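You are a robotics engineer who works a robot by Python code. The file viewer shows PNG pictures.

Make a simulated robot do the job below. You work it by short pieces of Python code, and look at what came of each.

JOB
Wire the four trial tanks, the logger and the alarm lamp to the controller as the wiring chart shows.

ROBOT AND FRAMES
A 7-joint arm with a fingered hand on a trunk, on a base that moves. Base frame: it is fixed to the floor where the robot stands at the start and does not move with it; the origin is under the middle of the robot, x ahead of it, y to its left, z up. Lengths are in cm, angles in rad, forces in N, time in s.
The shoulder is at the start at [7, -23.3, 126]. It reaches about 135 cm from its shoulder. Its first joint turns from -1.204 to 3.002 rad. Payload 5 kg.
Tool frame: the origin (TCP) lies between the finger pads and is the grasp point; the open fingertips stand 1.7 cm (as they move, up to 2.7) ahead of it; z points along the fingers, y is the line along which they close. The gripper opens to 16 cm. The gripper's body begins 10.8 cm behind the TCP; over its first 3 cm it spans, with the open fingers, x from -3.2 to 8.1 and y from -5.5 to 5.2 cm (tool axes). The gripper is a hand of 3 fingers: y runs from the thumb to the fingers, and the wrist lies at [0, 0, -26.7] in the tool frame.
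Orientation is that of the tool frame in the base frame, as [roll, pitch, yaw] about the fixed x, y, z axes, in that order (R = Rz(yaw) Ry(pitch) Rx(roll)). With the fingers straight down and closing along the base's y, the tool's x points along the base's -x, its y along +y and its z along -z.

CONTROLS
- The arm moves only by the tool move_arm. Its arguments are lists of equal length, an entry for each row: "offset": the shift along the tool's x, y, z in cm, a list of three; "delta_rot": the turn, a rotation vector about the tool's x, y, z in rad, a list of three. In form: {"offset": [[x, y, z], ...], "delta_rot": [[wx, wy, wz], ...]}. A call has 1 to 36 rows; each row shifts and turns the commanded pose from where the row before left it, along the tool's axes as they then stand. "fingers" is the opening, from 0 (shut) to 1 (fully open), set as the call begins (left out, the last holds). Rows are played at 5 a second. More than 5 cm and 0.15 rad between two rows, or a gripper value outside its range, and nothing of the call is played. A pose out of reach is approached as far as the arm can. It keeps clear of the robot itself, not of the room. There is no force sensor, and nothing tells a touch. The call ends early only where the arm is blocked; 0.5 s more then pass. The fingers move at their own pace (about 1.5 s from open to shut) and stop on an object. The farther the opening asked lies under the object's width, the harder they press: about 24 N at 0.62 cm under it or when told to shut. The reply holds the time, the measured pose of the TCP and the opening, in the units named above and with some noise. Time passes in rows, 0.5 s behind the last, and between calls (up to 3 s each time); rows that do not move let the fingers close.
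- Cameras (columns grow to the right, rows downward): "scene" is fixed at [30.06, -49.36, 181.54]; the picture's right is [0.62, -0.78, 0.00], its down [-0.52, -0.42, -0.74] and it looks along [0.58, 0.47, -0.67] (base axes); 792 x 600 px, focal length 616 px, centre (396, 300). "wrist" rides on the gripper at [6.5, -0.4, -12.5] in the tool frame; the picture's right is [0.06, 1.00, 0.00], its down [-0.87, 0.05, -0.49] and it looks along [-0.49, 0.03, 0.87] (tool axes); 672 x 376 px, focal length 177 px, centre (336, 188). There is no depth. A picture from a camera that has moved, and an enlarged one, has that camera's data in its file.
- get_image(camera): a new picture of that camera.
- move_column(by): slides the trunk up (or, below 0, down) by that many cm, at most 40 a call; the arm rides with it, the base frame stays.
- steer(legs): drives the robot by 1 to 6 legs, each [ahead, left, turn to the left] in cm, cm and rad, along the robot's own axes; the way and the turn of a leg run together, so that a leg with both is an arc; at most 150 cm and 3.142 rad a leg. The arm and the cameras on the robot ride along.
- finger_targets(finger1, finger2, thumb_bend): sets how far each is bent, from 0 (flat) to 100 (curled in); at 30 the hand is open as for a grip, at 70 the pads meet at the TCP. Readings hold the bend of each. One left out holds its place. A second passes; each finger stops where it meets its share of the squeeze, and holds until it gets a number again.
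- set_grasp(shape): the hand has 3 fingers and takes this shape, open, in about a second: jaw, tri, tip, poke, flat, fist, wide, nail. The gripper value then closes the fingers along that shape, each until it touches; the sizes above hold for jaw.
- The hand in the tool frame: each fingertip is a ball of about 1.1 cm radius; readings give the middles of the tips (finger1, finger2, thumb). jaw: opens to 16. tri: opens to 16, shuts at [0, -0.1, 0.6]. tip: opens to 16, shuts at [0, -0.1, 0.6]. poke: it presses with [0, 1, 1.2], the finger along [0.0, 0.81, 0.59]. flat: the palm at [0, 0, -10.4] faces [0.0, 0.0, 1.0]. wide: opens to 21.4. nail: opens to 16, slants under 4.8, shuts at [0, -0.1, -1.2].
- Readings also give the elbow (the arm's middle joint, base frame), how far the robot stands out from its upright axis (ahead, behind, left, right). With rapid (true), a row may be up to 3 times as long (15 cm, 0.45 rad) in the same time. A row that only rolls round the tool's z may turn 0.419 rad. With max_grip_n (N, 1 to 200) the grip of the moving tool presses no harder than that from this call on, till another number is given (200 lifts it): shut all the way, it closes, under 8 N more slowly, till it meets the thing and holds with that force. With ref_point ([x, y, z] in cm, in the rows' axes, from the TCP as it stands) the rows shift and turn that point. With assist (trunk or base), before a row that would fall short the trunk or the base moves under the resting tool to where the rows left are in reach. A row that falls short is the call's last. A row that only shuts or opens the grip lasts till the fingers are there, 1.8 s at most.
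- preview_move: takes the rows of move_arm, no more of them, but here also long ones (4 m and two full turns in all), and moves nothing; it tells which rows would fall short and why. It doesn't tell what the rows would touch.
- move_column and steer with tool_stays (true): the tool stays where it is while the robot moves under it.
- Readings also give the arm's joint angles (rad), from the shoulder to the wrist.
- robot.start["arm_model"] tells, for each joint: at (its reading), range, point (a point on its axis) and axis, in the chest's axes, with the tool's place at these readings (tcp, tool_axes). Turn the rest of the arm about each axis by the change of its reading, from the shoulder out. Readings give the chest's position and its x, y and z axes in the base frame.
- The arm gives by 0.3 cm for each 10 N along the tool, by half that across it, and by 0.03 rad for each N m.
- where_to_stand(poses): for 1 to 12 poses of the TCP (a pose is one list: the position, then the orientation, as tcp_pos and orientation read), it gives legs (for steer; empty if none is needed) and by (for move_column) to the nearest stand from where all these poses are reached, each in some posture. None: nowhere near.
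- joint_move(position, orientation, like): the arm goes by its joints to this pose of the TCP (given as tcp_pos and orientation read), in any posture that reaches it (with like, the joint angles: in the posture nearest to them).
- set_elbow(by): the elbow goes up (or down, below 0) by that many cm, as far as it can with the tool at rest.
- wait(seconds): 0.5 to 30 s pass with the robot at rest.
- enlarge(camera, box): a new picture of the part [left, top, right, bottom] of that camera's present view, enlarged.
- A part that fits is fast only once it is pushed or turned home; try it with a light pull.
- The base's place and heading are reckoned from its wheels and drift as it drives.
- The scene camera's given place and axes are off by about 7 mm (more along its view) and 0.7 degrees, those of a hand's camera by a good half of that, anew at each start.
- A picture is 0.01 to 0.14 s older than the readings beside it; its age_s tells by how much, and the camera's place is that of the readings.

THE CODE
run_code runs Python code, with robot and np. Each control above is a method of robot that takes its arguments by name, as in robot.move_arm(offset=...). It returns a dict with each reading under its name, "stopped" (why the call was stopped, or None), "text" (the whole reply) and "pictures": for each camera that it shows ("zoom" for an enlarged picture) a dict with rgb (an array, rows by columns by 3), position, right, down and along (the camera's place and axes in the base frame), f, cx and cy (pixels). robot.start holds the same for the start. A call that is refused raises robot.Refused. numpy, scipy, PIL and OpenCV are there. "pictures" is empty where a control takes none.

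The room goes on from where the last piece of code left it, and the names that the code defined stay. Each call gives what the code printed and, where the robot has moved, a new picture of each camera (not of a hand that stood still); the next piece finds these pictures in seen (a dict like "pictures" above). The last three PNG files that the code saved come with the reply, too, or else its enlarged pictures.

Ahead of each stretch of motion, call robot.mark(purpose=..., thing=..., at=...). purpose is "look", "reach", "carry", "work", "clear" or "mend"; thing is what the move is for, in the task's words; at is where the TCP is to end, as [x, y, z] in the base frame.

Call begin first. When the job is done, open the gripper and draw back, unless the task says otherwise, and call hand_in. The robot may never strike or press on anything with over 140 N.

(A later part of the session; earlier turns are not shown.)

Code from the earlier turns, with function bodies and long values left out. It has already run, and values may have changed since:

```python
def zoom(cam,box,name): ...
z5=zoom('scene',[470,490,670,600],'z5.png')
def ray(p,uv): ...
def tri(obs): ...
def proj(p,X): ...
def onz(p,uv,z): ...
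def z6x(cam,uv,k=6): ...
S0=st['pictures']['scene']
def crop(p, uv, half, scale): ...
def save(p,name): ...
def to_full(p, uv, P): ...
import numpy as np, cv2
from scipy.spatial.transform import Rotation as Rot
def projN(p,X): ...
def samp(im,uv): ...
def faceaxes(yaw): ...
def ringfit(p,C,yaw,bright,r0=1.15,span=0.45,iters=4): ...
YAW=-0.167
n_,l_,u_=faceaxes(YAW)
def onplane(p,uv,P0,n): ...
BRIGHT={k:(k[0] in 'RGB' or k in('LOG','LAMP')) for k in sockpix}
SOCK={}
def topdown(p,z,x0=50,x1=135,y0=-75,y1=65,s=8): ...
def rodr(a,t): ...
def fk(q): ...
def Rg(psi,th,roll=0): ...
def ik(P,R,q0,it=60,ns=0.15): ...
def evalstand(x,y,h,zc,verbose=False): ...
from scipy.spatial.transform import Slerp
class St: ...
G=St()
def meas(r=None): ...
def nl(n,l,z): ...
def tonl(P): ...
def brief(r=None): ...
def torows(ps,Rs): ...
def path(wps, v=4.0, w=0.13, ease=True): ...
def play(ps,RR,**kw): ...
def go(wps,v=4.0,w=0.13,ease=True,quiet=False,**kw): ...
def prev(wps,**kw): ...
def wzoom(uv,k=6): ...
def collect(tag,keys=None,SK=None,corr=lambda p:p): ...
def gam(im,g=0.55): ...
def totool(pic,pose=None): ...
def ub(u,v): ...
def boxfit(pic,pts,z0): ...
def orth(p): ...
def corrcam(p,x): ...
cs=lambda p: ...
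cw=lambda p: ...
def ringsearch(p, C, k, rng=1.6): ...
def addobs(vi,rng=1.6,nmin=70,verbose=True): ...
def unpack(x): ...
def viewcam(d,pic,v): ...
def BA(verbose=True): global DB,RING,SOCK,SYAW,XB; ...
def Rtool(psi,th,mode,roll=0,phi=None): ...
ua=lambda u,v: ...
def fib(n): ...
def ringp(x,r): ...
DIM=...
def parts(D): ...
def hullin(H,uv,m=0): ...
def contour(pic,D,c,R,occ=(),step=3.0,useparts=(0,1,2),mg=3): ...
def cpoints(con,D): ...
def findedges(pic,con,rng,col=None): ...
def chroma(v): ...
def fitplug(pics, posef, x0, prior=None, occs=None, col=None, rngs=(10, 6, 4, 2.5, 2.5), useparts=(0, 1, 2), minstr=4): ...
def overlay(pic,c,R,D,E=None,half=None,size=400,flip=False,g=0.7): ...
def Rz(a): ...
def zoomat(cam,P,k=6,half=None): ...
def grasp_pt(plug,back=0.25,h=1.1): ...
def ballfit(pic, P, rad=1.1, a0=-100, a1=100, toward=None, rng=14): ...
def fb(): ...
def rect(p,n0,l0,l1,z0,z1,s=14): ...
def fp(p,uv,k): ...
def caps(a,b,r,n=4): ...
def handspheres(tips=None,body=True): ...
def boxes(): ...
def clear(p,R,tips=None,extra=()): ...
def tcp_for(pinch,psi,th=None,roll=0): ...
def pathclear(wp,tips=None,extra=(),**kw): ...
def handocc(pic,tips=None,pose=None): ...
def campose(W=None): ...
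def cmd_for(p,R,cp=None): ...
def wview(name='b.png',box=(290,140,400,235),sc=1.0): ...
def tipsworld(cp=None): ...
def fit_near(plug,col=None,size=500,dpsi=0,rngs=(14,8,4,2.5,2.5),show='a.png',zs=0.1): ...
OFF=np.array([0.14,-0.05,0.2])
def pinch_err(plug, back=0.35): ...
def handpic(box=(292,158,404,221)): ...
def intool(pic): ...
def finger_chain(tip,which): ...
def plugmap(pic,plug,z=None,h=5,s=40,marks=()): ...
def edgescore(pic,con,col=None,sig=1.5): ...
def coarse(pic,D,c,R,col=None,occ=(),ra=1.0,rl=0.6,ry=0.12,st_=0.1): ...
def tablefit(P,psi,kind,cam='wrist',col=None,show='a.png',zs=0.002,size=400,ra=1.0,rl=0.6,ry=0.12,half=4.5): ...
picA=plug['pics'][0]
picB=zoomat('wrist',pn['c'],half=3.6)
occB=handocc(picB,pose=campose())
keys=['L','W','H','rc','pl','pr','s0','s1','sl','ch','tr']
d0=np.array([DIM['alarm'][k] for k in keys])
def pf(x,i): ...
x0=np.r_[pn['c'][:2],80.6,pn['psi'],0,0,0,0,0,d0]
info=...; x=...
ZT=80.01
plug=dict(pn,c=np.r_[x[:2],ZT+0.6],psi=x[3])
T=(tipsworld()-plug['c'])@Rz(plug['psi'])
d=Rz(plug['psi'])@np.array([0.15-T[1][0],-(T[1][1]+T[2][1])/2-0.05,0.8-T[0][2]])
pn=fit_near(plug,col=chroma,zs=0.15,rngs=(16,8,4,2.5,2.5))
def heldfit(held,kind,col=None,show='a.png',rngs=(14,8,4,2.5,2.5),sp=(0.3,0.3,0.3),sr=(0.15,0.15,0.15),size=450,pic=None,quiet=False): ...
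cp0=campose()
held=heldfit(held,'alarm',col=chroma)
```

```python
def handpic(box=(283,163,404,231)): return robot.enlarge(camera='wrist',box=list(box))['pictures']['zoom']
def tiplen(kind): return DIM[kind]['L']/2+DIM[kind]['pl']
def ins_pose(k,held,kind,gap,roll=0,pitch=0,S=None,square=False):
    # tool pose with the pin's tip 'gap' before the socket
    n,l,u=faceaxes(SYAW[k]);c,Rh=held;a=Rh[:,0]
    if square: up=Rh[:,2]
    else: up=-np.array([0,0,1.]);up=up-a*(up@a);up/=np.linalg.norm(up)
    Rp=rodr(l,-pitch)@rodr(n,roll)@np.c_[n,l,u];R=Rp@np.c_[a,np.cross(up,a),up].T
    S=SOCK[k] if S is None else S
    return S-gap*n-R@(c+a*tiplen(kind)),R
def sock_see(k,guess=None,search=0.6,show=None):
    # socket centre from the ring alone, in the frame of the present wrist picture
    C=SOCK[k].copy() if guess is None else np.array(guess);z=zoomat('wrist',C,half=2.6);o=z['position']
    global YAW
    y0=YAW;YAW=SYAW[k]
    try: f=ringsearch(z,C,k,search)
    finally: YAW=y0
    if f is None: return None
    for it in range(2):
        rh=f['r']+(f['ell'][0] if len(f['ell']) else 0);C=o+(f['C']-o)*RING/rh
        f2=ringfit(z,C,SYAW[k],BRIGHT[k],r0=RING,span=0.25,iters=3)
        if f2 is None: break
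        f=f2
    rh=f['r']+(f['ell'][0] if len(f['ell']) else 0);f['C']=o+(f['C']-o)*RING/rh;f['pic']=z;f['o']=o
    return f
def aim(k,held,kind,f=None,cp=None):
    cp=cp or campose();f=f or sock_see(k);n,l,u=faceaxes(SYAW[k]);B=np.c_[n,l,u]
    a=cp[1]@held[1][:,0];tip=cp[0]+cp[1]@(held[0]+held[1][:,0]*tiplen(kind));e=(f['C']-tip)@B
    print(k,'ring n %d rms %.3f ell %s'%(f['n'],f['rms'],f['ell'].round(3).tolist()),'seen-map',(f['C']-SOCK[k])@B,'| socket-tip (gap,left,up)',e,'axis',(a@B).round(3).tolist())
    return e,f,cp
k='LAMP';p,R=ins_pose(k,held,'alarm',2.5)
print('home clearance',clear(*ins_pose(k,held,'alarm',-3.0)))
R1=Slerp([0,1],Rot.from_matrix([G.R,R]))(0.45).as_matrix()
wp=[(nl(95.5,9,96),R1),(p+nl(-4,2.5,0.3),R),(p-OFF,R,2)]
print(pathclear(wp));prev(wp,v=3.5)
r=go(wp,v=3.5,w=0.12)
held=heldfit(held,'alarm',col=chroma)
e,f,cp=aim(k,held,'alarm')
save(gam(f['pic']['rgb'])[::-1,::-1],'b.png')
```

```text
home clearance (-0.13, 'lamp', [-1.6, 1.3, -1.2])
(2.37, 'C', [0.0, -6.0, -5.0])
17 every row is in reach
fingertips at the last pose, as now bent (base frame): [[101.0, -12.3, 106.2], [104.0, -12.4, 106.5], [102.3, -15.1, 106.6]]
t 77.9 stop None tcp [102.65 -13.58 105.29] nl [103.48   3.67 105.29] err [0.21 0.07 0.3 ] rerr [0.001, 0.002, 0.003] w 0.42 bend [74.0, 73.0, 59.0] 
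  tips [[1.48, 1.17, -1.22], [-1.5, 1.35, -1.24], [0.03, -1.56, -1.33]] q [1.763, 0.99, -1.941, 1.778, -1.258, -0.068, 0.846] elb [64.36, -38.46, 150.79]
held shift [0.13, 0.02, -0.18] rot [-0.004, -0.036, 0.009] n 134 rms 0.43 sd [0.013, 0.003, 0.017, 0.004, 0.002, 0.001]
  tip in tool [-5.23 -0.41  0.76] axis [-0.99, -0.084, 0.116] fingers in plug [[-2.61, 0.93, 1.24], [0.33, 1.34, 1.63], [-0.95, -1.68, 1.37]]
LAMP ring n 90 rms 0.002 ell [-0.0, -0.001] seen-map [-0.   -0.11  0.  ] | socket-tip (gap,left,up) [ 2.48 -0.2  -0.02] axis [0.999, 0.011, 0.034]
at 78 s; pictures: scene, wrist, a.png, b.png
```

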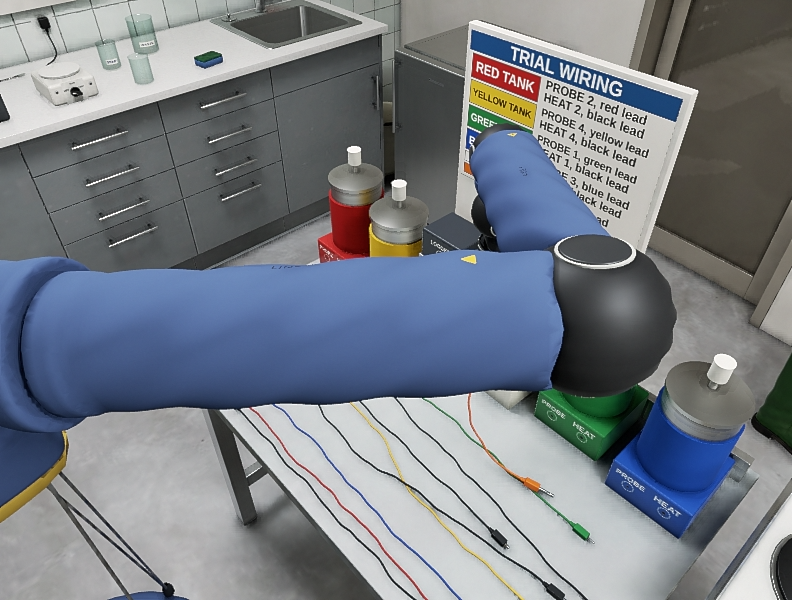

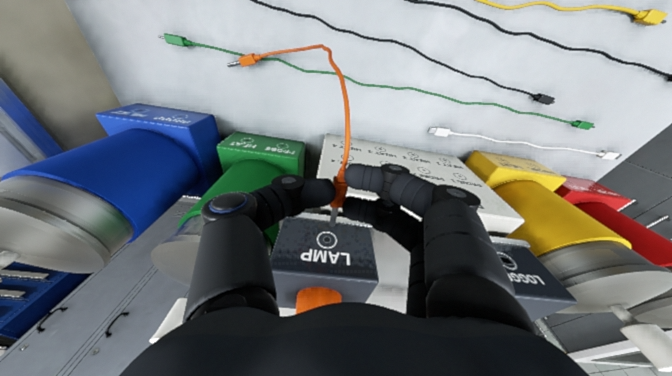

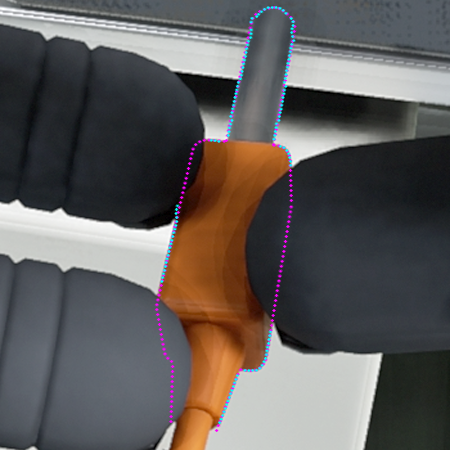

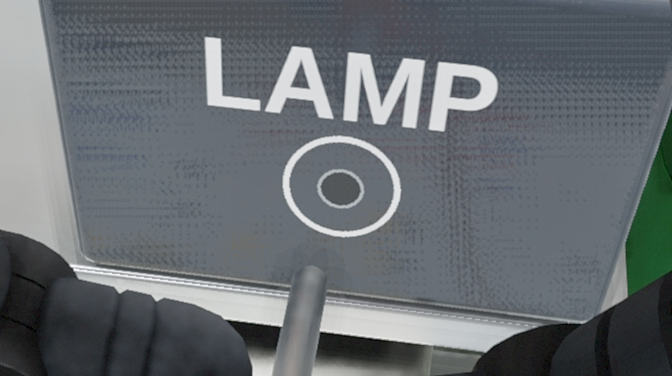

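```python
def approach(k,held,kind,e,cp,gap,fixrot=1.0,dz=0,dl=0):
    # commanded pose that brings the tip to 'gap' before the socket, axis along the socket
    n,l,u=faceaxes(SYAW[k]);a=cp[1]@held[1][:,0];tip=cp[1]@(held[0]+held[1][:,0]*tiplen(kind))
    Rr=Rot.from_rotvec(np.cross(a,n)*fixrot).as_matrix()
    return G.p+(e[0]-gap)*n+(e[1]+dl)*l+(e[2]+dz)*u+tip-Rr@tip,Rr@G.R
T=approach(k,held,'alarm',e,cp,0.5,fixrot=0.6)
r=go([T],v=0.8)
held2=heldfit(held,'alarm',col=chroma,show=None)
e,f,cp=aim(k,held,'alarm')
def aimshow(f,held,kind,cp,name='b.png',size=500):
    c=cp[0]+cp[1]@held[0];R=cp[1]@held[1];tip=c+R[:,0]*tiplen(kind)
    z=f['pic'];q=crop(z,projN(z,(tip+f['C'])/2),110,size/220);im=gam(q['rgb'],0.7).copy()
    for P,colr in((tip,(255,0,255)),(f['C'],(0,255,0))):
        u,v=projN(q,P);cv2.drawMarker(im,(int(u),int(v)),colr,0,10,1)
    save(im[::-1,::-1],name)
aimshow(f,held,'alarm',cp)
```

```text
t 79.3 stop None tcp [104.54 -14.22 105.31] nl [105.45   3.35 105.31] err [ 0.18 -0.09  0.24] rerr [0.001, -0.004, -0.0] w 0.42 bend [74.0, 73.0, 59.0] 
  tips [[1.48, 1.17, -1.22], [-1.5, 1.35, -1.24], [0.03, -1.56, -1.33]] q [1.756, 0.963, -1.934, 1.712, -1.265, -0.04, 0.819] elb [65.3, -37.25, 150.8]
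held shift [-0.0, -0.0, 0.0] rot [-0.0, -0.001, 0.0] n 135 rms 0.42 sd [0.013, 0.003, 0.017, 0.004, 0.002, 0.0]
  tip in tool [-5.23 -0.41  0.75] axis [-0.99, -0.084, 0.115] fingers in plug [[-2.6, 0.93, 1.24], [0.33, 1.34, 1.63], [-0.95, -1.68, 1.37]]
LAMP ring n 81 rms 0.001 ell [-0.001, -0.002] seen-map [ 0.12 -0.03 -0.08] | socket-tip (gap,left,up) [0.46 0.06 0.03] axis [1.0, 0.002, 0.019]
at 79 s; pictures: scene, wrist, b.png
```

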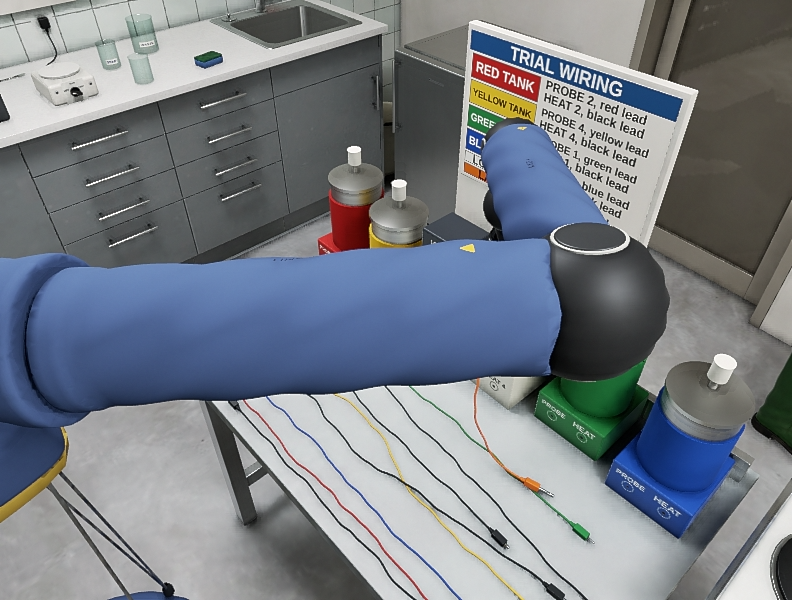

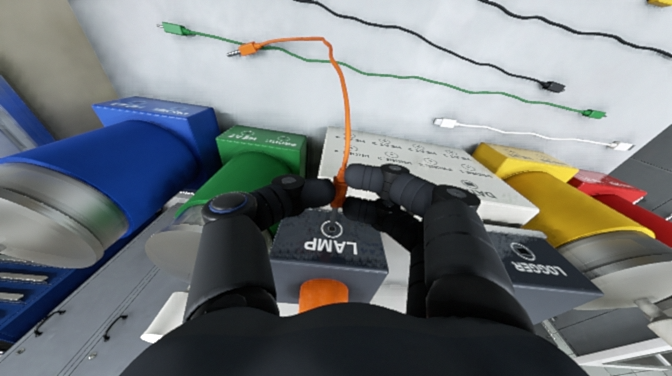

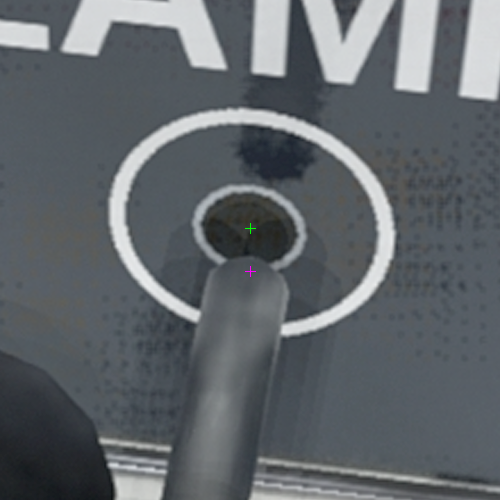

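```python
robot.mark(purpose='work',thing='orange plug into LAMP',at=list(G.p+3.5*n_))
T=approach(k,held,'alarm',e,cp,-1.0,fixrot=0)
r=go([T],v=0.35)
held2=heldfit(held,'alarm',col=chroma,show=None)
e,f,cp=aim(k,held,'alarm');aimshow(f,held,'alarm',cp)
```

```text
t 81.0 stop None tcp [106.04 -14.33 105.3 ] nl [106.95   3.5  105.3 ] err [ 0.23 -0.01  0.2 ] rerr [0.001, -0.004, -0.0] w 0.44 bend [74.0, 73.0, 59.0] 
  tips [[1.47, 1.07, -1.15], [-1.5, 1.35, -1.24], [0.03, -1.56, -1.33]] q [1.751, 0.944, -1.929, 1.672, -1.265, -0.03, 0.801] elb [66.41, -36.68, 150.46]
held shift [-0.02, -0.02, -0.01] rot [-0.053, -0.0, 0.001] n 132 rms 0.47 sd [0.014, 0.003, 0.019, 0.005, 0.002, 0.001]
  tip in tool [-5.21 -0.42  0.77] axis [-0.99, -0.083, 0.115] fingers in plug [[-2.56, 0.79, 1.23], [0.35, 1.26, 1.71], [-0.93, -1.74, 1.29]]
LAMP ring n 80 rms 0.002 ell [-0.001, -0.001] seen-map [ 0.08 -0.07  0.08] | socket-tip (gap,left,up) [-0.99 -0.05 -0.01] axis [1.0, -0.0, 0.018]
at 81 s; pictures: scene, wrist, b.png
```

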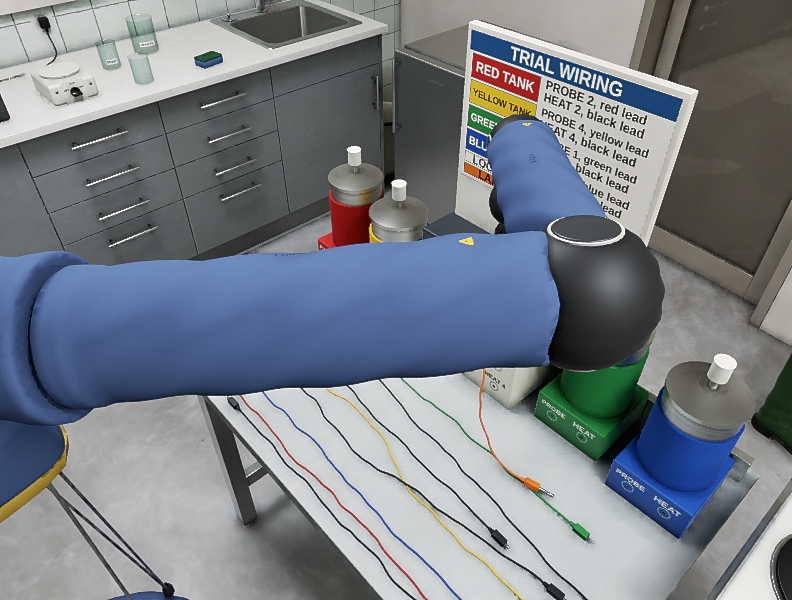

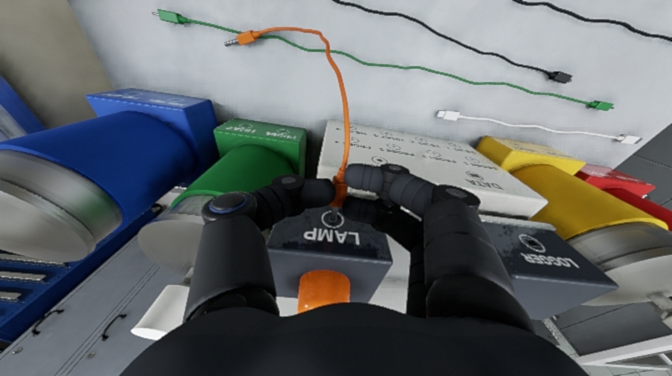

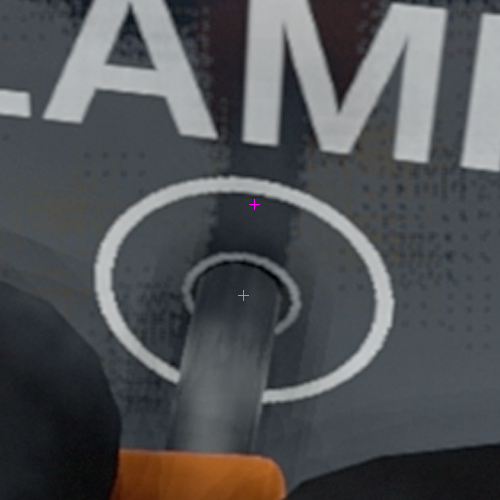

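```python
T=approach(k,held,'alarm',e,cp,-3.1,fixrot=0)
r=go([T],v=0.4)
def bodyfit(held,kind,col,show=None):
    pic=intool(handpic());D=DIM[kind];c0,R0=held;occ=[handocc(pic,pose=(np.zeros(3),np.eye(3)))]
    pf=lambda x,i:(c0+R0@x[:3],R0@Rot.from_rotvec(x[3:]).as_matrix(),D)
    x,info=fitplug([pic],pf,np.zeros(6),occs=occ,col=col,prior=lambda x:0.5*x/np.r_[0.3,0.1,0.03,0.1,0.03,0.05],rngs=(16,8,4,2.5),useparts=(0,2))
    print('body shift',x[:3].round(2).tolist(),'rot',x[3:].round(3).tolist(),'n',info['n'],'rms %.2f'%info['rms'])
    if show: save(overlay(pic,*pf(x,0),E=info['E'][0],size=450,flip=True,half=175),show)
    return pf(x,0)[:2]
h3=bodyfit(held,'alarm',chroma)
e,f,cp=aim(k,h3,'alarm');aimshow(f,h3,'alarm',cp)
save(gam(handpic()['rgb'])[::-1,::-1],'a.png')
```

```text
t 83.0 stop None tcp [107.74 -14.62 105.41] nl [108.67   3.49 105.41] err [-0.15  0.1   0.32] rerr [0.0, 0.001, 0.005] w 0.44 bend [74.0, 73.0, 59.0] 
  tips [[1.51, 1.16, -1.22], [-1.5, 1.35, -1.24], [0.03, -1.56, -1.33]] q [1.74, 0.916, -1.932, 1.609, -1.255, -0.01, 0.761] elb [67.72, -35.79, 151.01]
body shift [-0.32, -0.06, -0.01] rot [-0.078, -0.002, 0.002] n 66 rms 0.30
LAMP ring n 27 rms 0.002 ell [] seen-map [ 0.12 -0.09 -0.06] | socket-tip (gap,left,up) [-2.5  -0.04 -0.06] axis [1.0, 0.012, 0.017]
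at 83 s; pictures: scene, wrist, b.png, a.png
```

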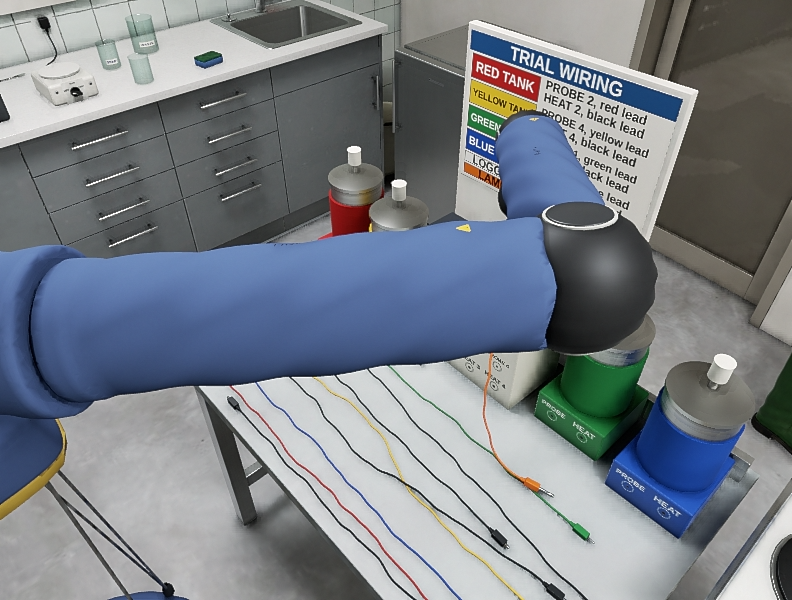

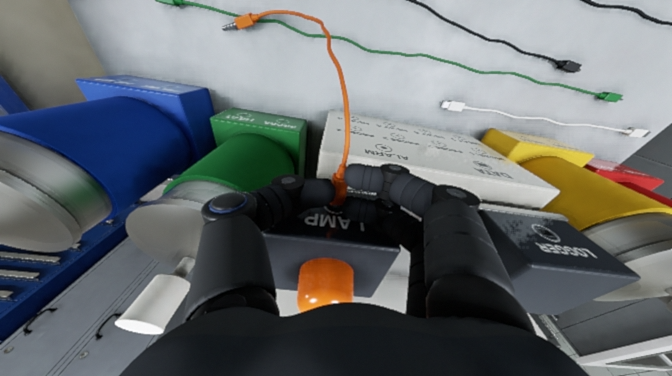

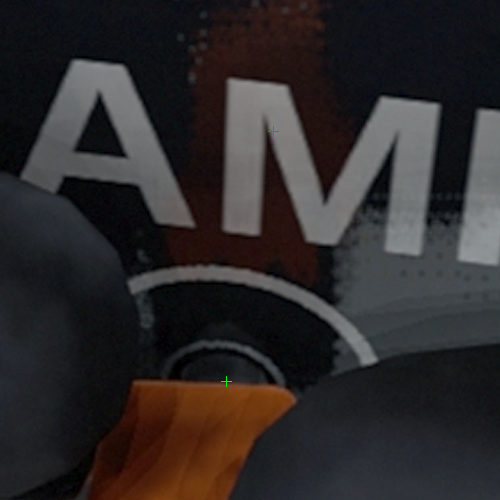

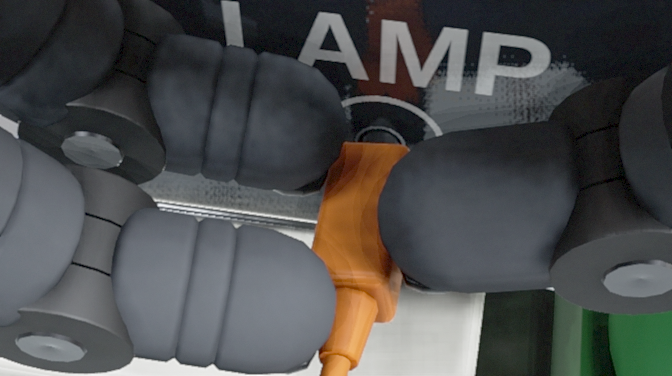

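```python
robot.mark(purpose='mend',thing='orange plug: grip farther back and press home in LAMP',at=list(G.p))
n,l,u=faceaxes(SYAW[k])
r=go([(G.p-0.3*n,G.R)],v=0.3)
G.r=robot.move_arm(offset=[[0,0,0]],delta_rot=[[0,0,0]],fingers=0.1);fb()
r=go([(G.p-0.7*n-0.25*u,G.R)],v=0.4)
h4=(h3[0]+0.7*h3[1][:,0]+0.25*h3[1][:,2],h3[1])
h4=bodyfit(h4,'alarm',chroma,show='a.png')
e,f,cp=aim(k,h4,'alarm');print(((np.array(G.r['fingertips'])-h4[0])@h4[1]))
```

```text
t 83.5 stop None tcp [107.74 -14.6  105.41] nl [108.67   3.51 105.41] err [0.15 0.07 0.32] rerr [0.0, -0.001, 0.005] w 0.44 bend [74.0, 73.0, 59.0] 
  tips [[1.51, 1.16, -1.22], [-1.53, 1.18, -1.19], [0.03, -1.56, -1.33]] q [1.742, 0.918, -1.932, 1.614, -1.255, -0.014, 0.764] elb [67.72, -35.79, 151.01]
t 84.6 bend [71.0, 71.0, 56.0] tips [[1.52, 1.91, -1.15], [-1.54, 1.91, -1.13], [0.04, -2.0, -1.26]] w 1.53
t 85.8 stop None tcp [107.13 -14.55 105.08] nl [108.06   3.46 105.08] err [ 0.23 -0.    0.24] rerr [0.0, -0.001, 0.005] w 1.56 bend [71.0, 71.0, 56.0] 
  tips [[1.52, 1.91, -1.15], [-1.54, 1.91, -1.13], [0.04, -2.0, -1.26]] q [1.738, 0.93, -1.929, 1.635, -1.255, -0.023, 0.773] elb [67.41, -36.27, 150.3]
body shift [0.01, -0.01, 0.03] rot [0.0, 0.016, -0.008] n 144 rms 0.39
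LAMP ring n 67 rms 0.003 ell [] seen-map [ 0.13  0.03 -0.07] | socket-tip (gap,left,up) [-2.54 -0.   -0.  ] axis [1.0, -0.0, 0.004]
[[-3.11  1.61  1.02]
 [-0.09  1.84  1.43]
 [-1.3  -2.16  0.82]]
at 86 s; pictures: scene, wrist, a.png
```

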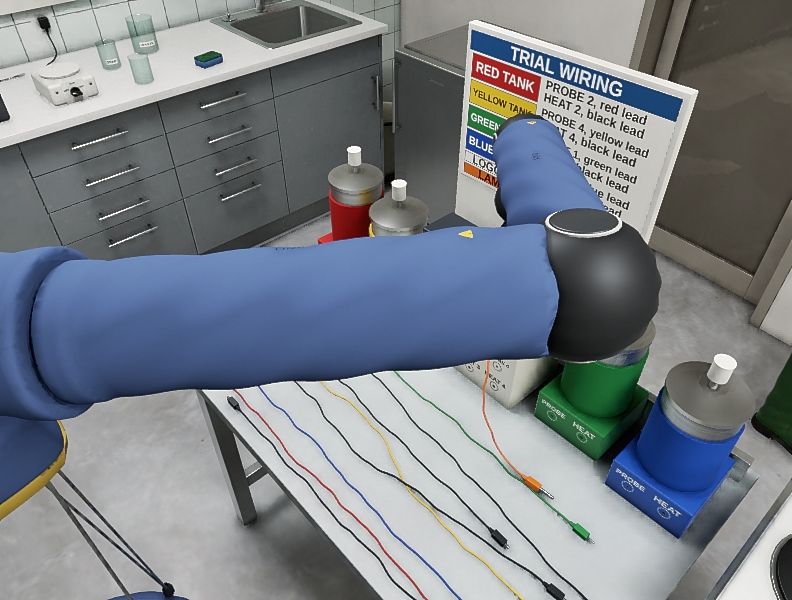

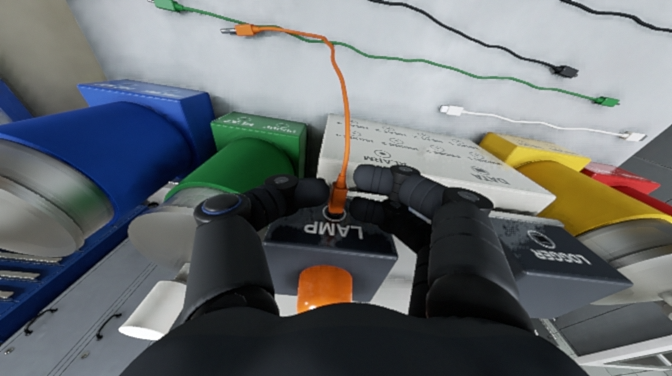

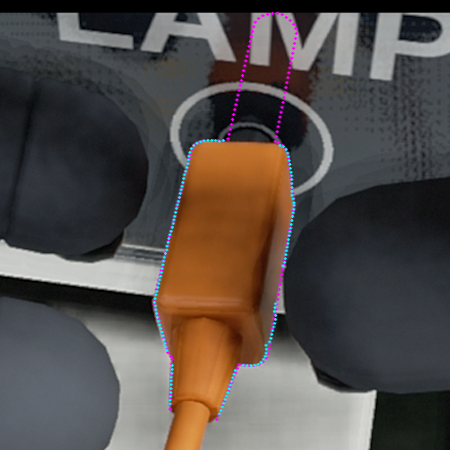

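```python
G.r=robot.move_arm(offset=[[0,0,0]],delta_rot=[[0,0,0]],fingers=0,max_grip_n=200);fb()
h4=bodyfit(h4,'alarm',chroma)
robot.mark(purpose='work',thing='orange plug home in LAMP',at=list(G.p+0.8*n))
r=go([(G.p+0.8*n,G.R)],v=0.25)
h5=bodyfit(h4,'alarm',chroma,show='a.png')
def depth(k,held,kind):
    # how far the pin is in, from the mapped ring direction on the known face; needs only part of the ring
    cp=campose();z=zoomat('wrist',SOCK[k],half=2.6);return aim(k,held,kind,cp=cp)
e,f,cp=aim(k,h5,'alarm');print(((np.array(G.r['fingertips'])-h5[0])@h5[1]))
save(gam(handpic()['rgb'])[::-1,::-1],'b.png')
```

```text
t 86.9 bend [74.0, 74.0, 59.0] tips [[1.49, 0.97, -1.05], [-1.47, 1.24, -1.2], [-0.02, -1.56, -1.3]] w 0.47
body shift [0.01, -0.08, -0.03] rot [0.024, 0.007, 0.013] n 56 rms 0.31
t 88.5 stop None tcp [107.53 -14.64 105.21] nl [108.47   3.44 105.21] err [-0.16  0.04  0.37] rerr [-0.001, -0.003, 0.005] w 0.3 bend [74.0, 74.0, 59.0] 
  tips [[1.49, 0.97, -1.05], [-1.54, 1.18, -1.16], [-0.02, -1.56, -1.3]] q [1.735, 0.922, -1.927, 1.616, -1.253, -0.017, 0.764] elb [67.44, -35.78, 150.71]
body shift [-0.06, 0.02, -0.02] rot [-0.029, 0.006, 0.001] n 52 rms 0.30
LAMP ring n 36 rms 0.006 ell [] seen-map [ 0.14 -0.05  0.03] | socket-tip (gap,left,up) [-2.94 -0.01 -0.01] axis [1.0, 0.012, -0.011]
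[[-2.93  0.79  0.81]
 [ 0.02  1.16  1.42]
 [-1.28 -1.65  0.95]]
at 89 s; pictures: scene, wrist, a.png, b.png
```

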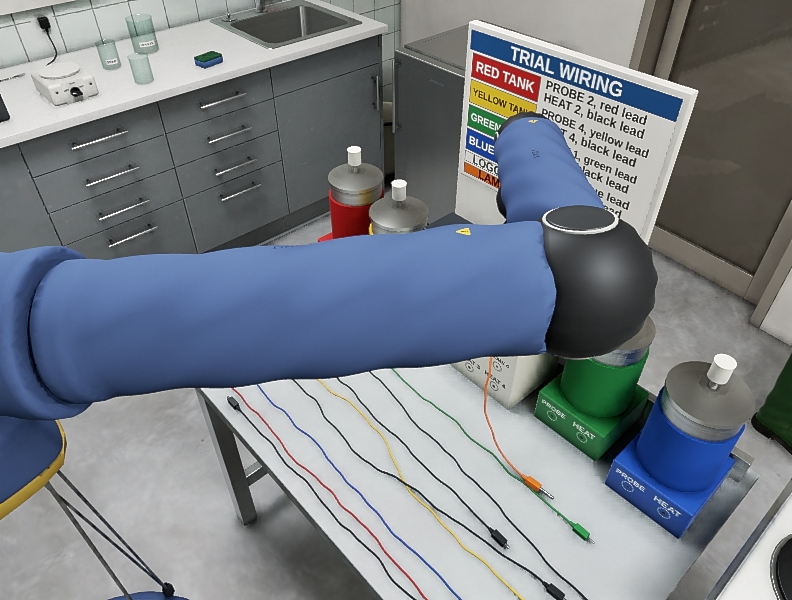

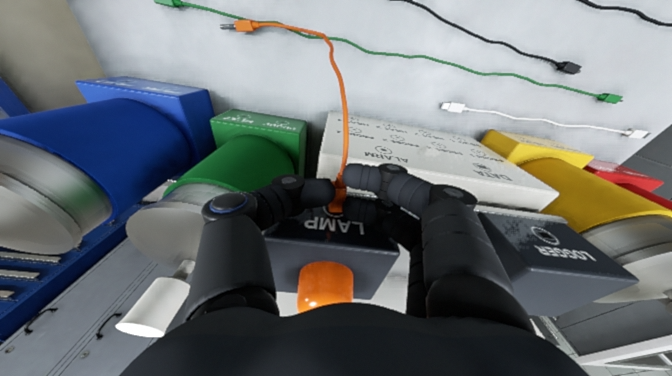

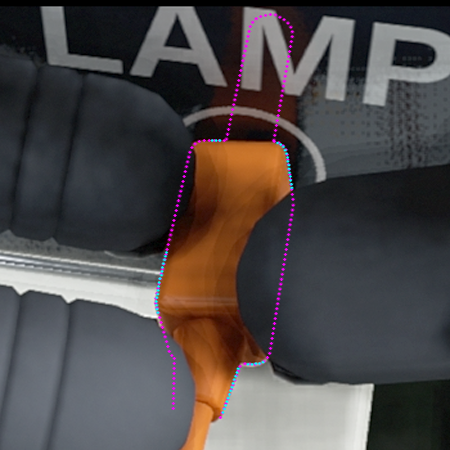

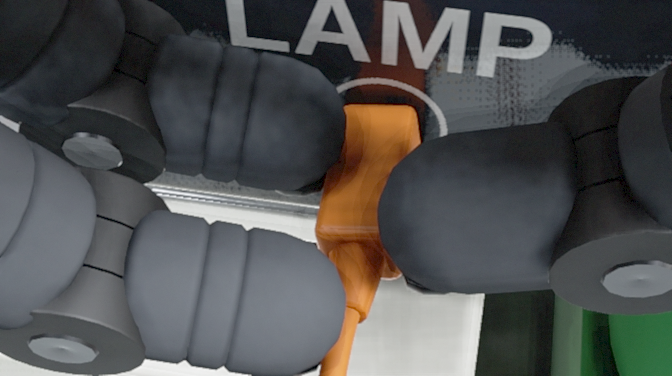

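```python
robot.mark(purpose='work',thing='light pull on the orange plug in LAMP',at=list(G.p-0.8*n))
r=play([G.p-0.2*n,G.p-0.4*n,G.p-0.4*n,G.p-0.6*n,G.p-0.8*n],[G.R]*5,max_grip_n=4);brief()
h6=bodyfit((h5[0]+0.25*h5[1][:,0],h5[1]),'alarm',chroma,show='a.png')
e,f,cp=aim(k,h6,'alarm');print(((np.array(G.r['fingertips'])-h6[0])@h6[1]))
```

```text
t 90.0 stop None tcp [107.22 -14.51 105.19] nl [108.14   3.51 105.19] err [0.32 0.04 0.35] rerr [-0.001, -0.004, 0.005] w 0.23 bend [75.0, 73.0, 59.0] 
  tips [[1.41, 0.97, -1.21], [-1.54, 1.18, -1.16], [-0.02, -1.56, -1.3]] q [1.737, 0.929, -1.923, 1.634, -1.257, -0.024, 0.771] elb [67.07, -36.3, 150.76]
body shift [0.05, -0.04, -0.06] rot [-0.0, -0.004, -0.012] n 53 rms 0.32
LAMP ring n 45 rms 0.007 ell [] seen-map [ 0.12 -0.12  0.1 ] | socket-tip (gap,left,up) [-2.93  0.01 -0.02] axis [1.0, 0.002, -0.002]
[[-3.18  0.77  1.06]
 [-0.28  1.19  1.48]
 [-1.55 -1.64  1.01]]
at 90 s; pictures: scene, wrist, a.png
```

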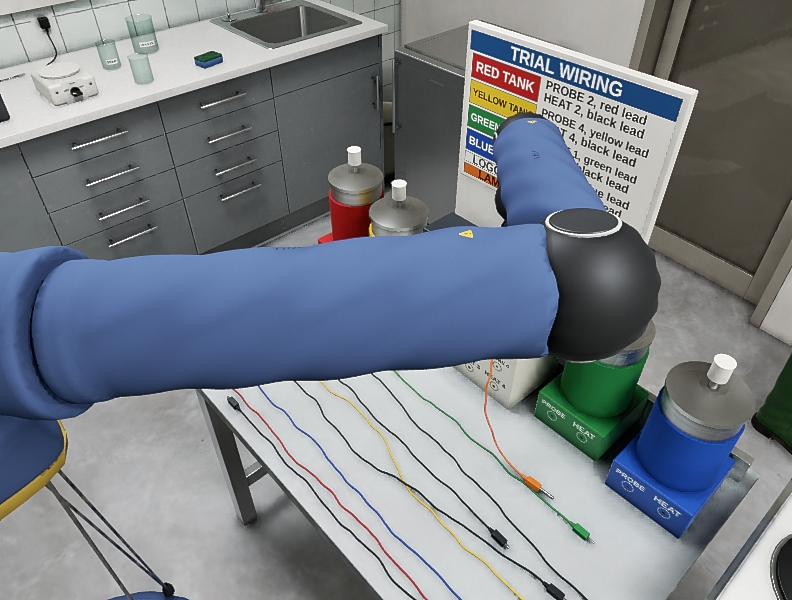

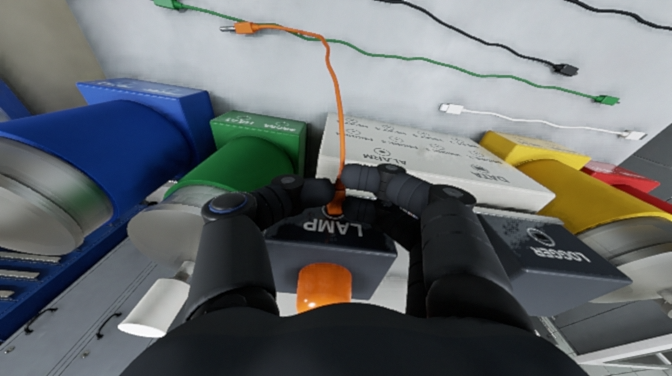

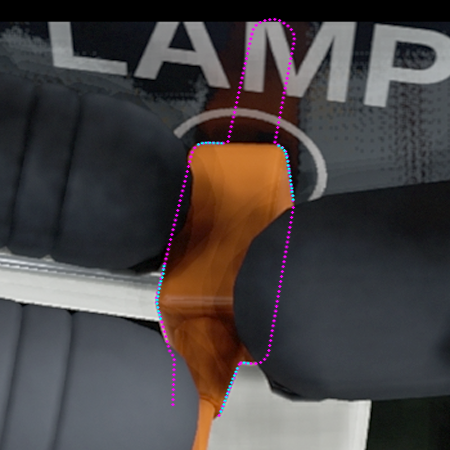

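```python
TH=np.radians(10);PHI=-np.radians(8);PC=np.array([-0.75,-0.15,-1.3]);F2=np.array([-1.5,1.25,-1.2])
def grasp_pose(plug,up=0,x2=0.05,h2=1.25,th=None,roll=0,dl=0):
    R=Rtool(plug['psi'],TH if th is None else th,2,roll);Rp=Rz(plug['psi']);c=plug['c']
    f=Rp.T@R@F2;m=Rp.T@R@PC
    return c+Rp@np.array([x2-f[0],dl-m[1],h2-f[2]+up]),R
def dark(v): return -v.mean(-1)
COL={'probe':chroma,'alarm':chroma,'heat':None,'usb':None}
def sceneplug(uv,psi,kind,pic=None,**kw):
    P=onz(cs(pic or S0),uv,ZT+0.6);return tablefit(P,psi,kind,cam='scene',col=COL[kind],**kw)
plug=sceneplug((338,568),YAW-np.pi/2+0.15,'heat',pic=z5,ry=0.2)
OFF=np.array([0.15,-0.03,0.25])
p,R=grasp_pose(plug,up=3.0)
Rm=Slerp([0,1],Rot.from_matrix([G.R,R]))
wp=[(G.p+nl(-1.2,0,2.6),G.R,1.5),(nl(95,-4,108),Rm(0.25).as_matrix()),(p+nl(0,2,8),Rm(0.92).as_matrix()),(p-OFF,R,2.5)]
TIPS_OPEN=[[1.5,2.2,-1.25],[-1.5,2.2,-1.25],[0,-2.4,-1.42]]
print(pathclear(wp,TIPS_OPEN));prev(wp)
```

```text
plug [79.546, -41.824, -1.665, 80.61] nl [ 85.39 -28.02  80.61] n 103 rms 0.23 sdz 0.00
(1.13, 'lamp', [-1.5, 2.2, -1.2])
19 every row is in reach
fingertips at the last pose, as now bent (base frame): [[80.7, -39.2, 84.4], [81.1, -42.1, 84.9], [78.3, -40.8, 84.9]]
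at 90 s; pictures: scene, wrist, a.png
```

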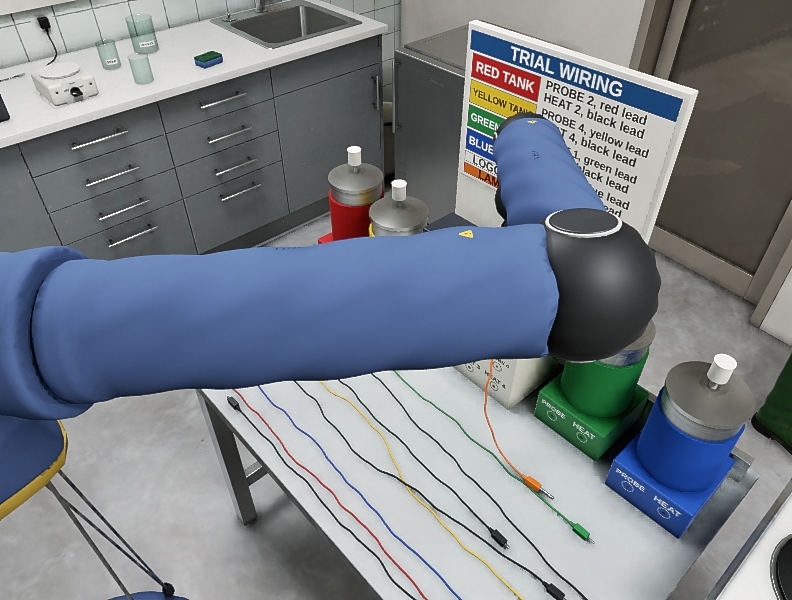

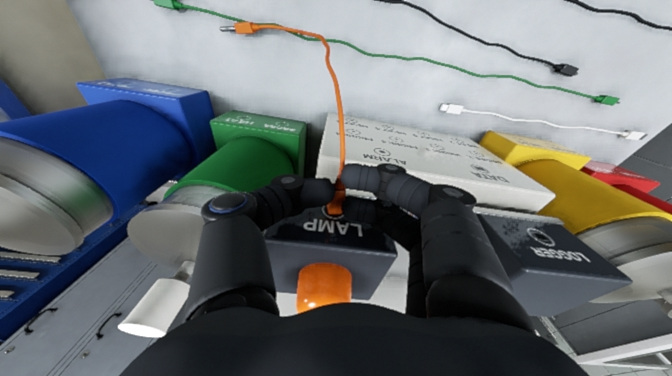

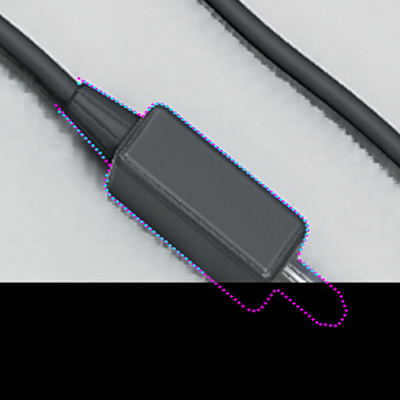

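```python
def release_and_go(wp,fingers=0.14,pre=2,**kw):
    ps,RR=path(wp,**kw);r=play([G.p]*pre+ps,[G.R]*pre+RR,fingers=fingers,max_grip_n=200);brief();return r
robot.mark(purpose='reach',thing='black lead for HEAT 4, right plug',at=list(grasp_pose(plug)[0]))
r=release_and_go(wp)
plug=tablefit(plug['c'],plug['psi'],'heat',zs=0.12,ra=0.6,rl=0.5,ry=0.08,half=3.2)
pic=plug['pics'][0];occ=handocc(pic,pose=campose())
keys=['L','W','H','rc','pl','pr','s0','s1','sl','ch','tr'];d0=np.array([DIM['heat'][k] for k in keys])
def pf(x,i):
    D=dict(DIM['heat']);D.update(zip(keys,x[4:]));return x[:3],Rz(x[3]),D
sg=np.array([0.01,0.01,0.01,0.01,0.1,0.05,0.02,0.02,0.02,0.1,0.1])
x,info=fitplug([pic],pf,np.r_[plug['c'],plug['psi'],d0],prior=lambda x:np.r_[(x[2]-80.6)/0.2,(x[4:]-d0)/sg],occs=[occ],rngs=(4,3,2.5,2.5))
print(x[:4].round(3).tolist(),dict(zip(keys,x[4:].round(3).tolist())),info['rms'])
save(overlay(pic,*pf(x,0),E=info['E'][0],size=550,flip=True),'a.png')
```

```text
t 95.4 stop None tcp [ 79.74 -40.85  83.52] nl [ 85.42 -27.03  83.52] err [ 0.2  -0.08  0.32] rerr [-0.007, -0.001, 0.005] w 2.1 bend [70.0, 70.0, 55.0] 
  tips [[1.48, 2.27, -1.27], [-1.5, 2.21, -1.04], [0.07, -2.24, -1.43]] q [1.569, 1.333, -2.161, 1.733, -1.066, -0.258, 1.906] elb [47.22, -47.37, 143.54]
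plug [79.609, -41.931, -1.665, 80.487] nl [ 85.47 -28.11  80.49] n 161 rms 0.40 sdz 0.03
[79.609, -41.943, 80.481, -1.664] {'L': 2.794, 'W': 1.289, 'H': 1.279, 'rc': 0.197, 'pl': 0.96, 'pr': 0.267, 's0': 0.444, 's1': 0.254, 'sl': 1.2, 'ch': 0.208, 'tr': 0.116} 0.2475472609792094
at 95 s; pictures: scene, wrist, a.png
```

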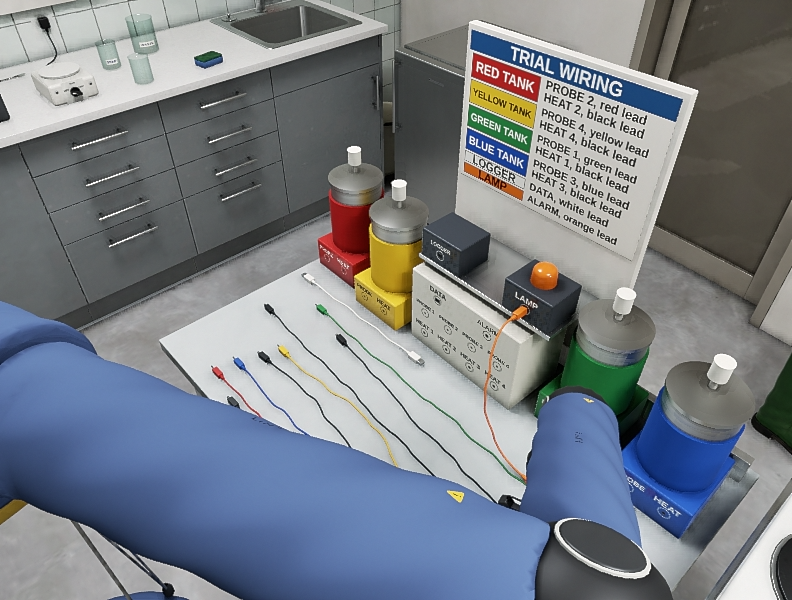

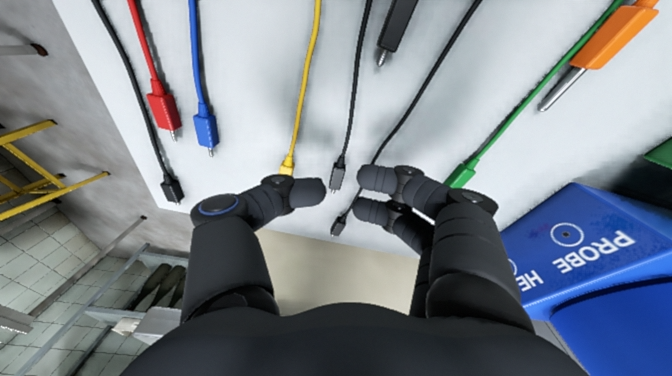

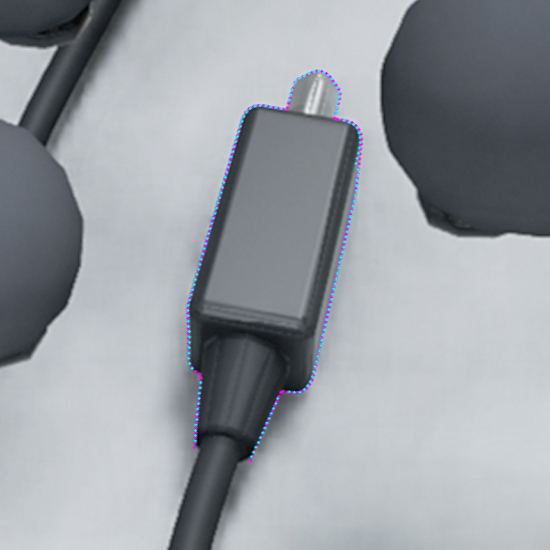

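```python
DIM['heat'].update(pl=0.96,pr=0.27,tr=0.116)
def descend(plug,show=None,**kw):
    T=cmd_for(*grasp_pose(plug,**kw));dz=G.p[2]-T[0][2]
    go([(T[0]+min(1.3,dz*0.5)*u_,T[1],1.2),(T[0],T[1],0.7)],w=0.06,quiet=True)
    pn=fit_near(plug,col=COL[plug['kind']],zs=0.15,rngs=(12,6,3,2.5,2.5),show=show);return pn
def close(pn,N=200,show='a.png'):
    cp=campose();held=(cp[1].T@(pn['c']-cp[0]),cp[1].T@Rz(pn['psi']))
    G.r=robot.move_arm(offset=[[0,0,0]],delta_rot=[[0,0,0]],fingers=0,max_grip_n=N);fb()
    return heldfit(held,pn['kind'],col=COL[pn['kind']],sp=(0.15,0.3,0.05),sr=(0.1,0.05,0.1),show=show,rngs=(18,10,5,3,2.5))
pn=descend(plug);brief()
held=close(pn,show='b.png')
robot.mark(purpose='carry',thing='black lead to HEAT 4',at=list(SOCK['H4']-2*n_))
r=go([(G.p+nl(0,0.5,3.5),G.R)],v=1.0)
held=heldfit(held,'heat',sp=(0.1,0.1,0.1))
```

```text
fit [79.527, -41.896, -1.665, 80.616] 147 0.33 [0.003, 0.024, 0.001, 0.025]
tips in plug frame [[-3.0, 2.11, 0.85], [-0.05, 2.45, 1.13], [-1.05, -2.17, 1.37]]
t 97.0 stop None tcp [ 79.74 -41.07  80.43] nl [ 85.46 -27.24  80.43] err [ 0.27 -0.12  0.33] rerr [-0.001, -0.001, 0.004] w 2.1 bend [70.0, 70.0, 55.0] 
  tips [[1.48, 2.27, -1.27], [-1.5, 2.21, -1.04], [0.07, -2.24, -1.43]] q [1.468, 1.314, -2.112, 1.684, -1.012, -0.253, 1.887] elb [48.34, -46.83, 141.73]
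t 98.2 bend [74.0, 73.0, 59.0] tips [[1.48, 1.09, -1.18], [-1.56, 1.33, -1.18], [0.01, -1.57, -1.23]] w 0.59
held shift [0.12, 0.15, -0.02] rot [-0.009, -0.009, 0.04] n 79 rms 0.32 sd [0.014, 0.002, 0.016, 0.005, 0.003, 0.001]
  tip in tool [-3.47 -0.29  0.5 ] axis [-0.983, -0.095, 0.16] fingers in plug [[-2.9, 0.9, 0.85], [0.06, 1.43, 1.33], [-1.21, -1.61, 1.18]]
t 99.8 stop None tcp [ 79.81 -40.5   83.94] nl [ 85.43 -26.67  83.94] err [ 0.25 -0.04  0.34] rerr [-0.001, -0.004, 0.003] w 0.3 bend [74.0, 73.0, 60.0] 
  tips [[1.49, 1.04, -1.03], [-1.48, 1.24, -1.08], [0.06, -1.51, -1.27]] q [1.508, 1.346, -2.077, 1.733, -1.084, -0.26, 1.901] elb [46.67, -47.26, 143.11]
held shift [-0.04, 0.01, -0.17] rot [-0.225, 0.04, 0.037] n 62 rms 0.25 sd [0.014, 0.002, 0.018, 0.007, 0.003, 0.001]
  tip in tool [-3.4  -0.2   0.77] axis [-0.977, -0.062, 0.203] fingers in plug [[-2.86, 0.74, 0.94], [0.02, 0.98, 1.66], [-1.35, -1.78, 0.95]]
at 100 s; pictures: scene, wrist, b.png, a.png
```

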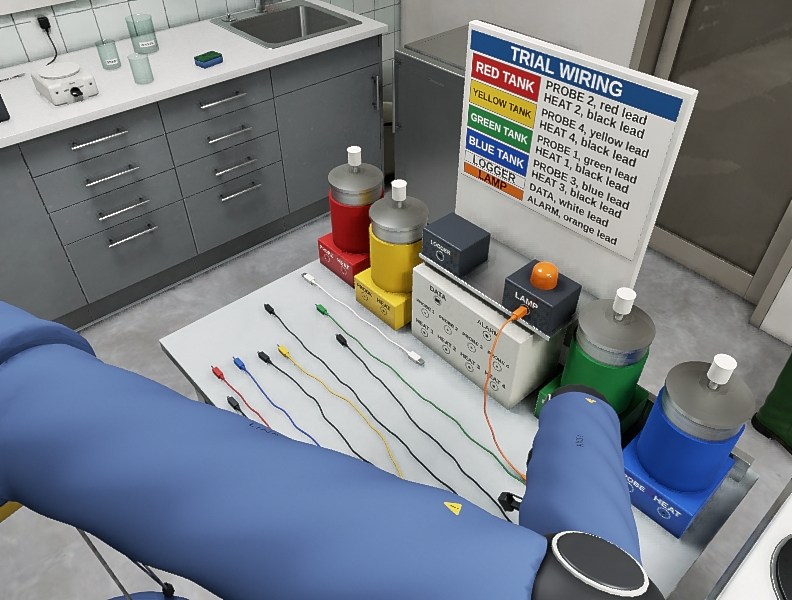

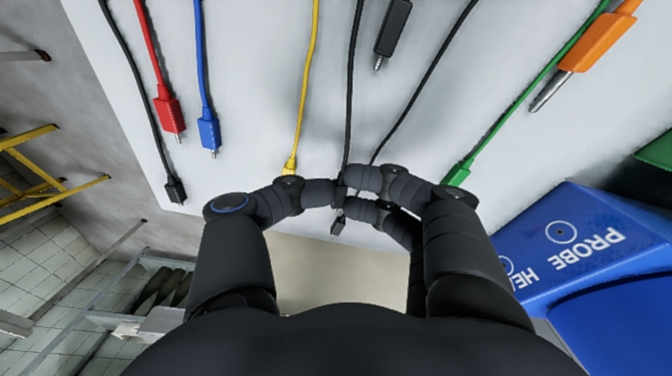

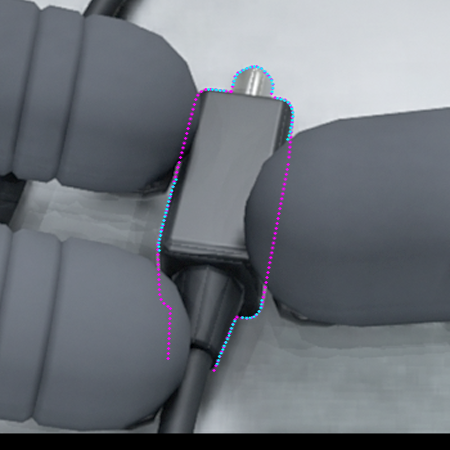

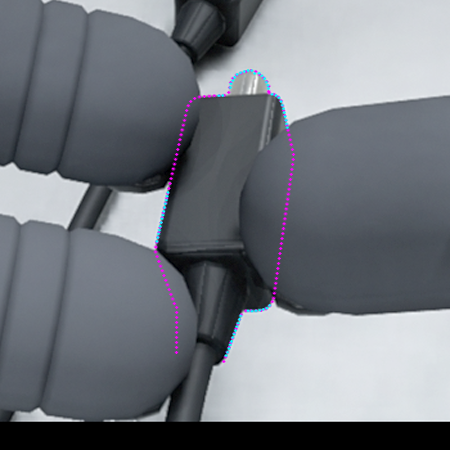

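```python
sc=robot.get_image(camera='scene')['pictures']['scene']
print('orange cord touchdown',tonl(onz(cs(sc),(508,467),80.2)))
k='H4';ROLL=np.radians(-24)
p,R=ins_pose(k,held,'heat',1.8,roll=ROLL);print(R[:,2],tonl(p))
LAMPPLUG=[('lampplug',[105.5,2.8,104.3],[111,4.3,106])]
print('home',clear(*ins_pose(k,held,'heat',-0.96,roll=ROLL),extra=LAMPPLUG))
Rm=Slerp([0,1],Rot.from_matrix([G.R,R]))
wp=[(nl(85,-19,94),Rm(0.15).as_matrix()),(nl(86,3,94),Rm(0.7).as_matrix()),(nl(96,10.5,88),R),(p-OFF+nl(-1,2.2,0.3),R,2.5),(p-OFF,R,1.5)]
print(pathclear(wp,extra=LAMPPLUG))
def prevq(wps,**kw):
    ps,RR=path(wps,**kw);off,rot=torows(ps[:36],RR[:36]);t=robot.preview_move(offset=off,delta_rot=rot)['text'];ok='every row is in reach' in t
    if not ok: print(t)
    return ok
if prevq(wp):
    r=go(wp,max_grip_n=12)
    held=heldfit(held,'heat',sp=(0.1,0.1,0.1))
    e,f,cp=aim(k,held,'heat');aimshow(f,held,'heat',cp)
```

```text
orange cord touchdown [97.94 -7.45 80.2 ]
[ 0.13 -0.43 -0.89] [103.09   5.87  84.03]
home (0.3, 'C', [-1.5, 1.2, -1.1])
(3.21, 'C', [-1.5, 1.2, -1.1])
t 105.0 stop None tcp [102.53 -11.43  84.11] nl [103.     5.77  84.11] err [ 0.05 -0.11  0.33] rerr [0.003, -0.0, 0.003] w 0.22 bend [74.0, 73.0, 60.0] 
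  tips [[1.49, 1.04, -1.03], [-1.48, 1.24, -1.08], [0.06, -1.51, -1.27]] q [1.576, 0.606, -2.244, 1.595, -1.208, -0.367, 1.114] elb [79.15, -23.33, 144.01]
held shift [0.02, 0.04, -0.06] rot [0.007, -0.002, 0.016] n 61 rms 0.37 sd [0.016, 0.006, 0.018, 0.008, 0.003, 0.002]
  tip in tool [-3.41 -0.14  0.84] axis [-0.978, -0.046, 0.204] fingers in plug [[-2.87, 0.75, 1.0], [0.02, 0.95, 1.71], [-1.4, -1.79, 1.02]]
H4 ring n 90 rms 0.001 ell [-0.0, 0.001] seen-map [ 0.2  -0.04 -0.03] | socket-tip (gap,left,up) [ 1.9  -0.12  0.03] axis [1.0, 0.014, -0.008]
at 105 s; pictures: scene, wrist, a.png, b.png
```

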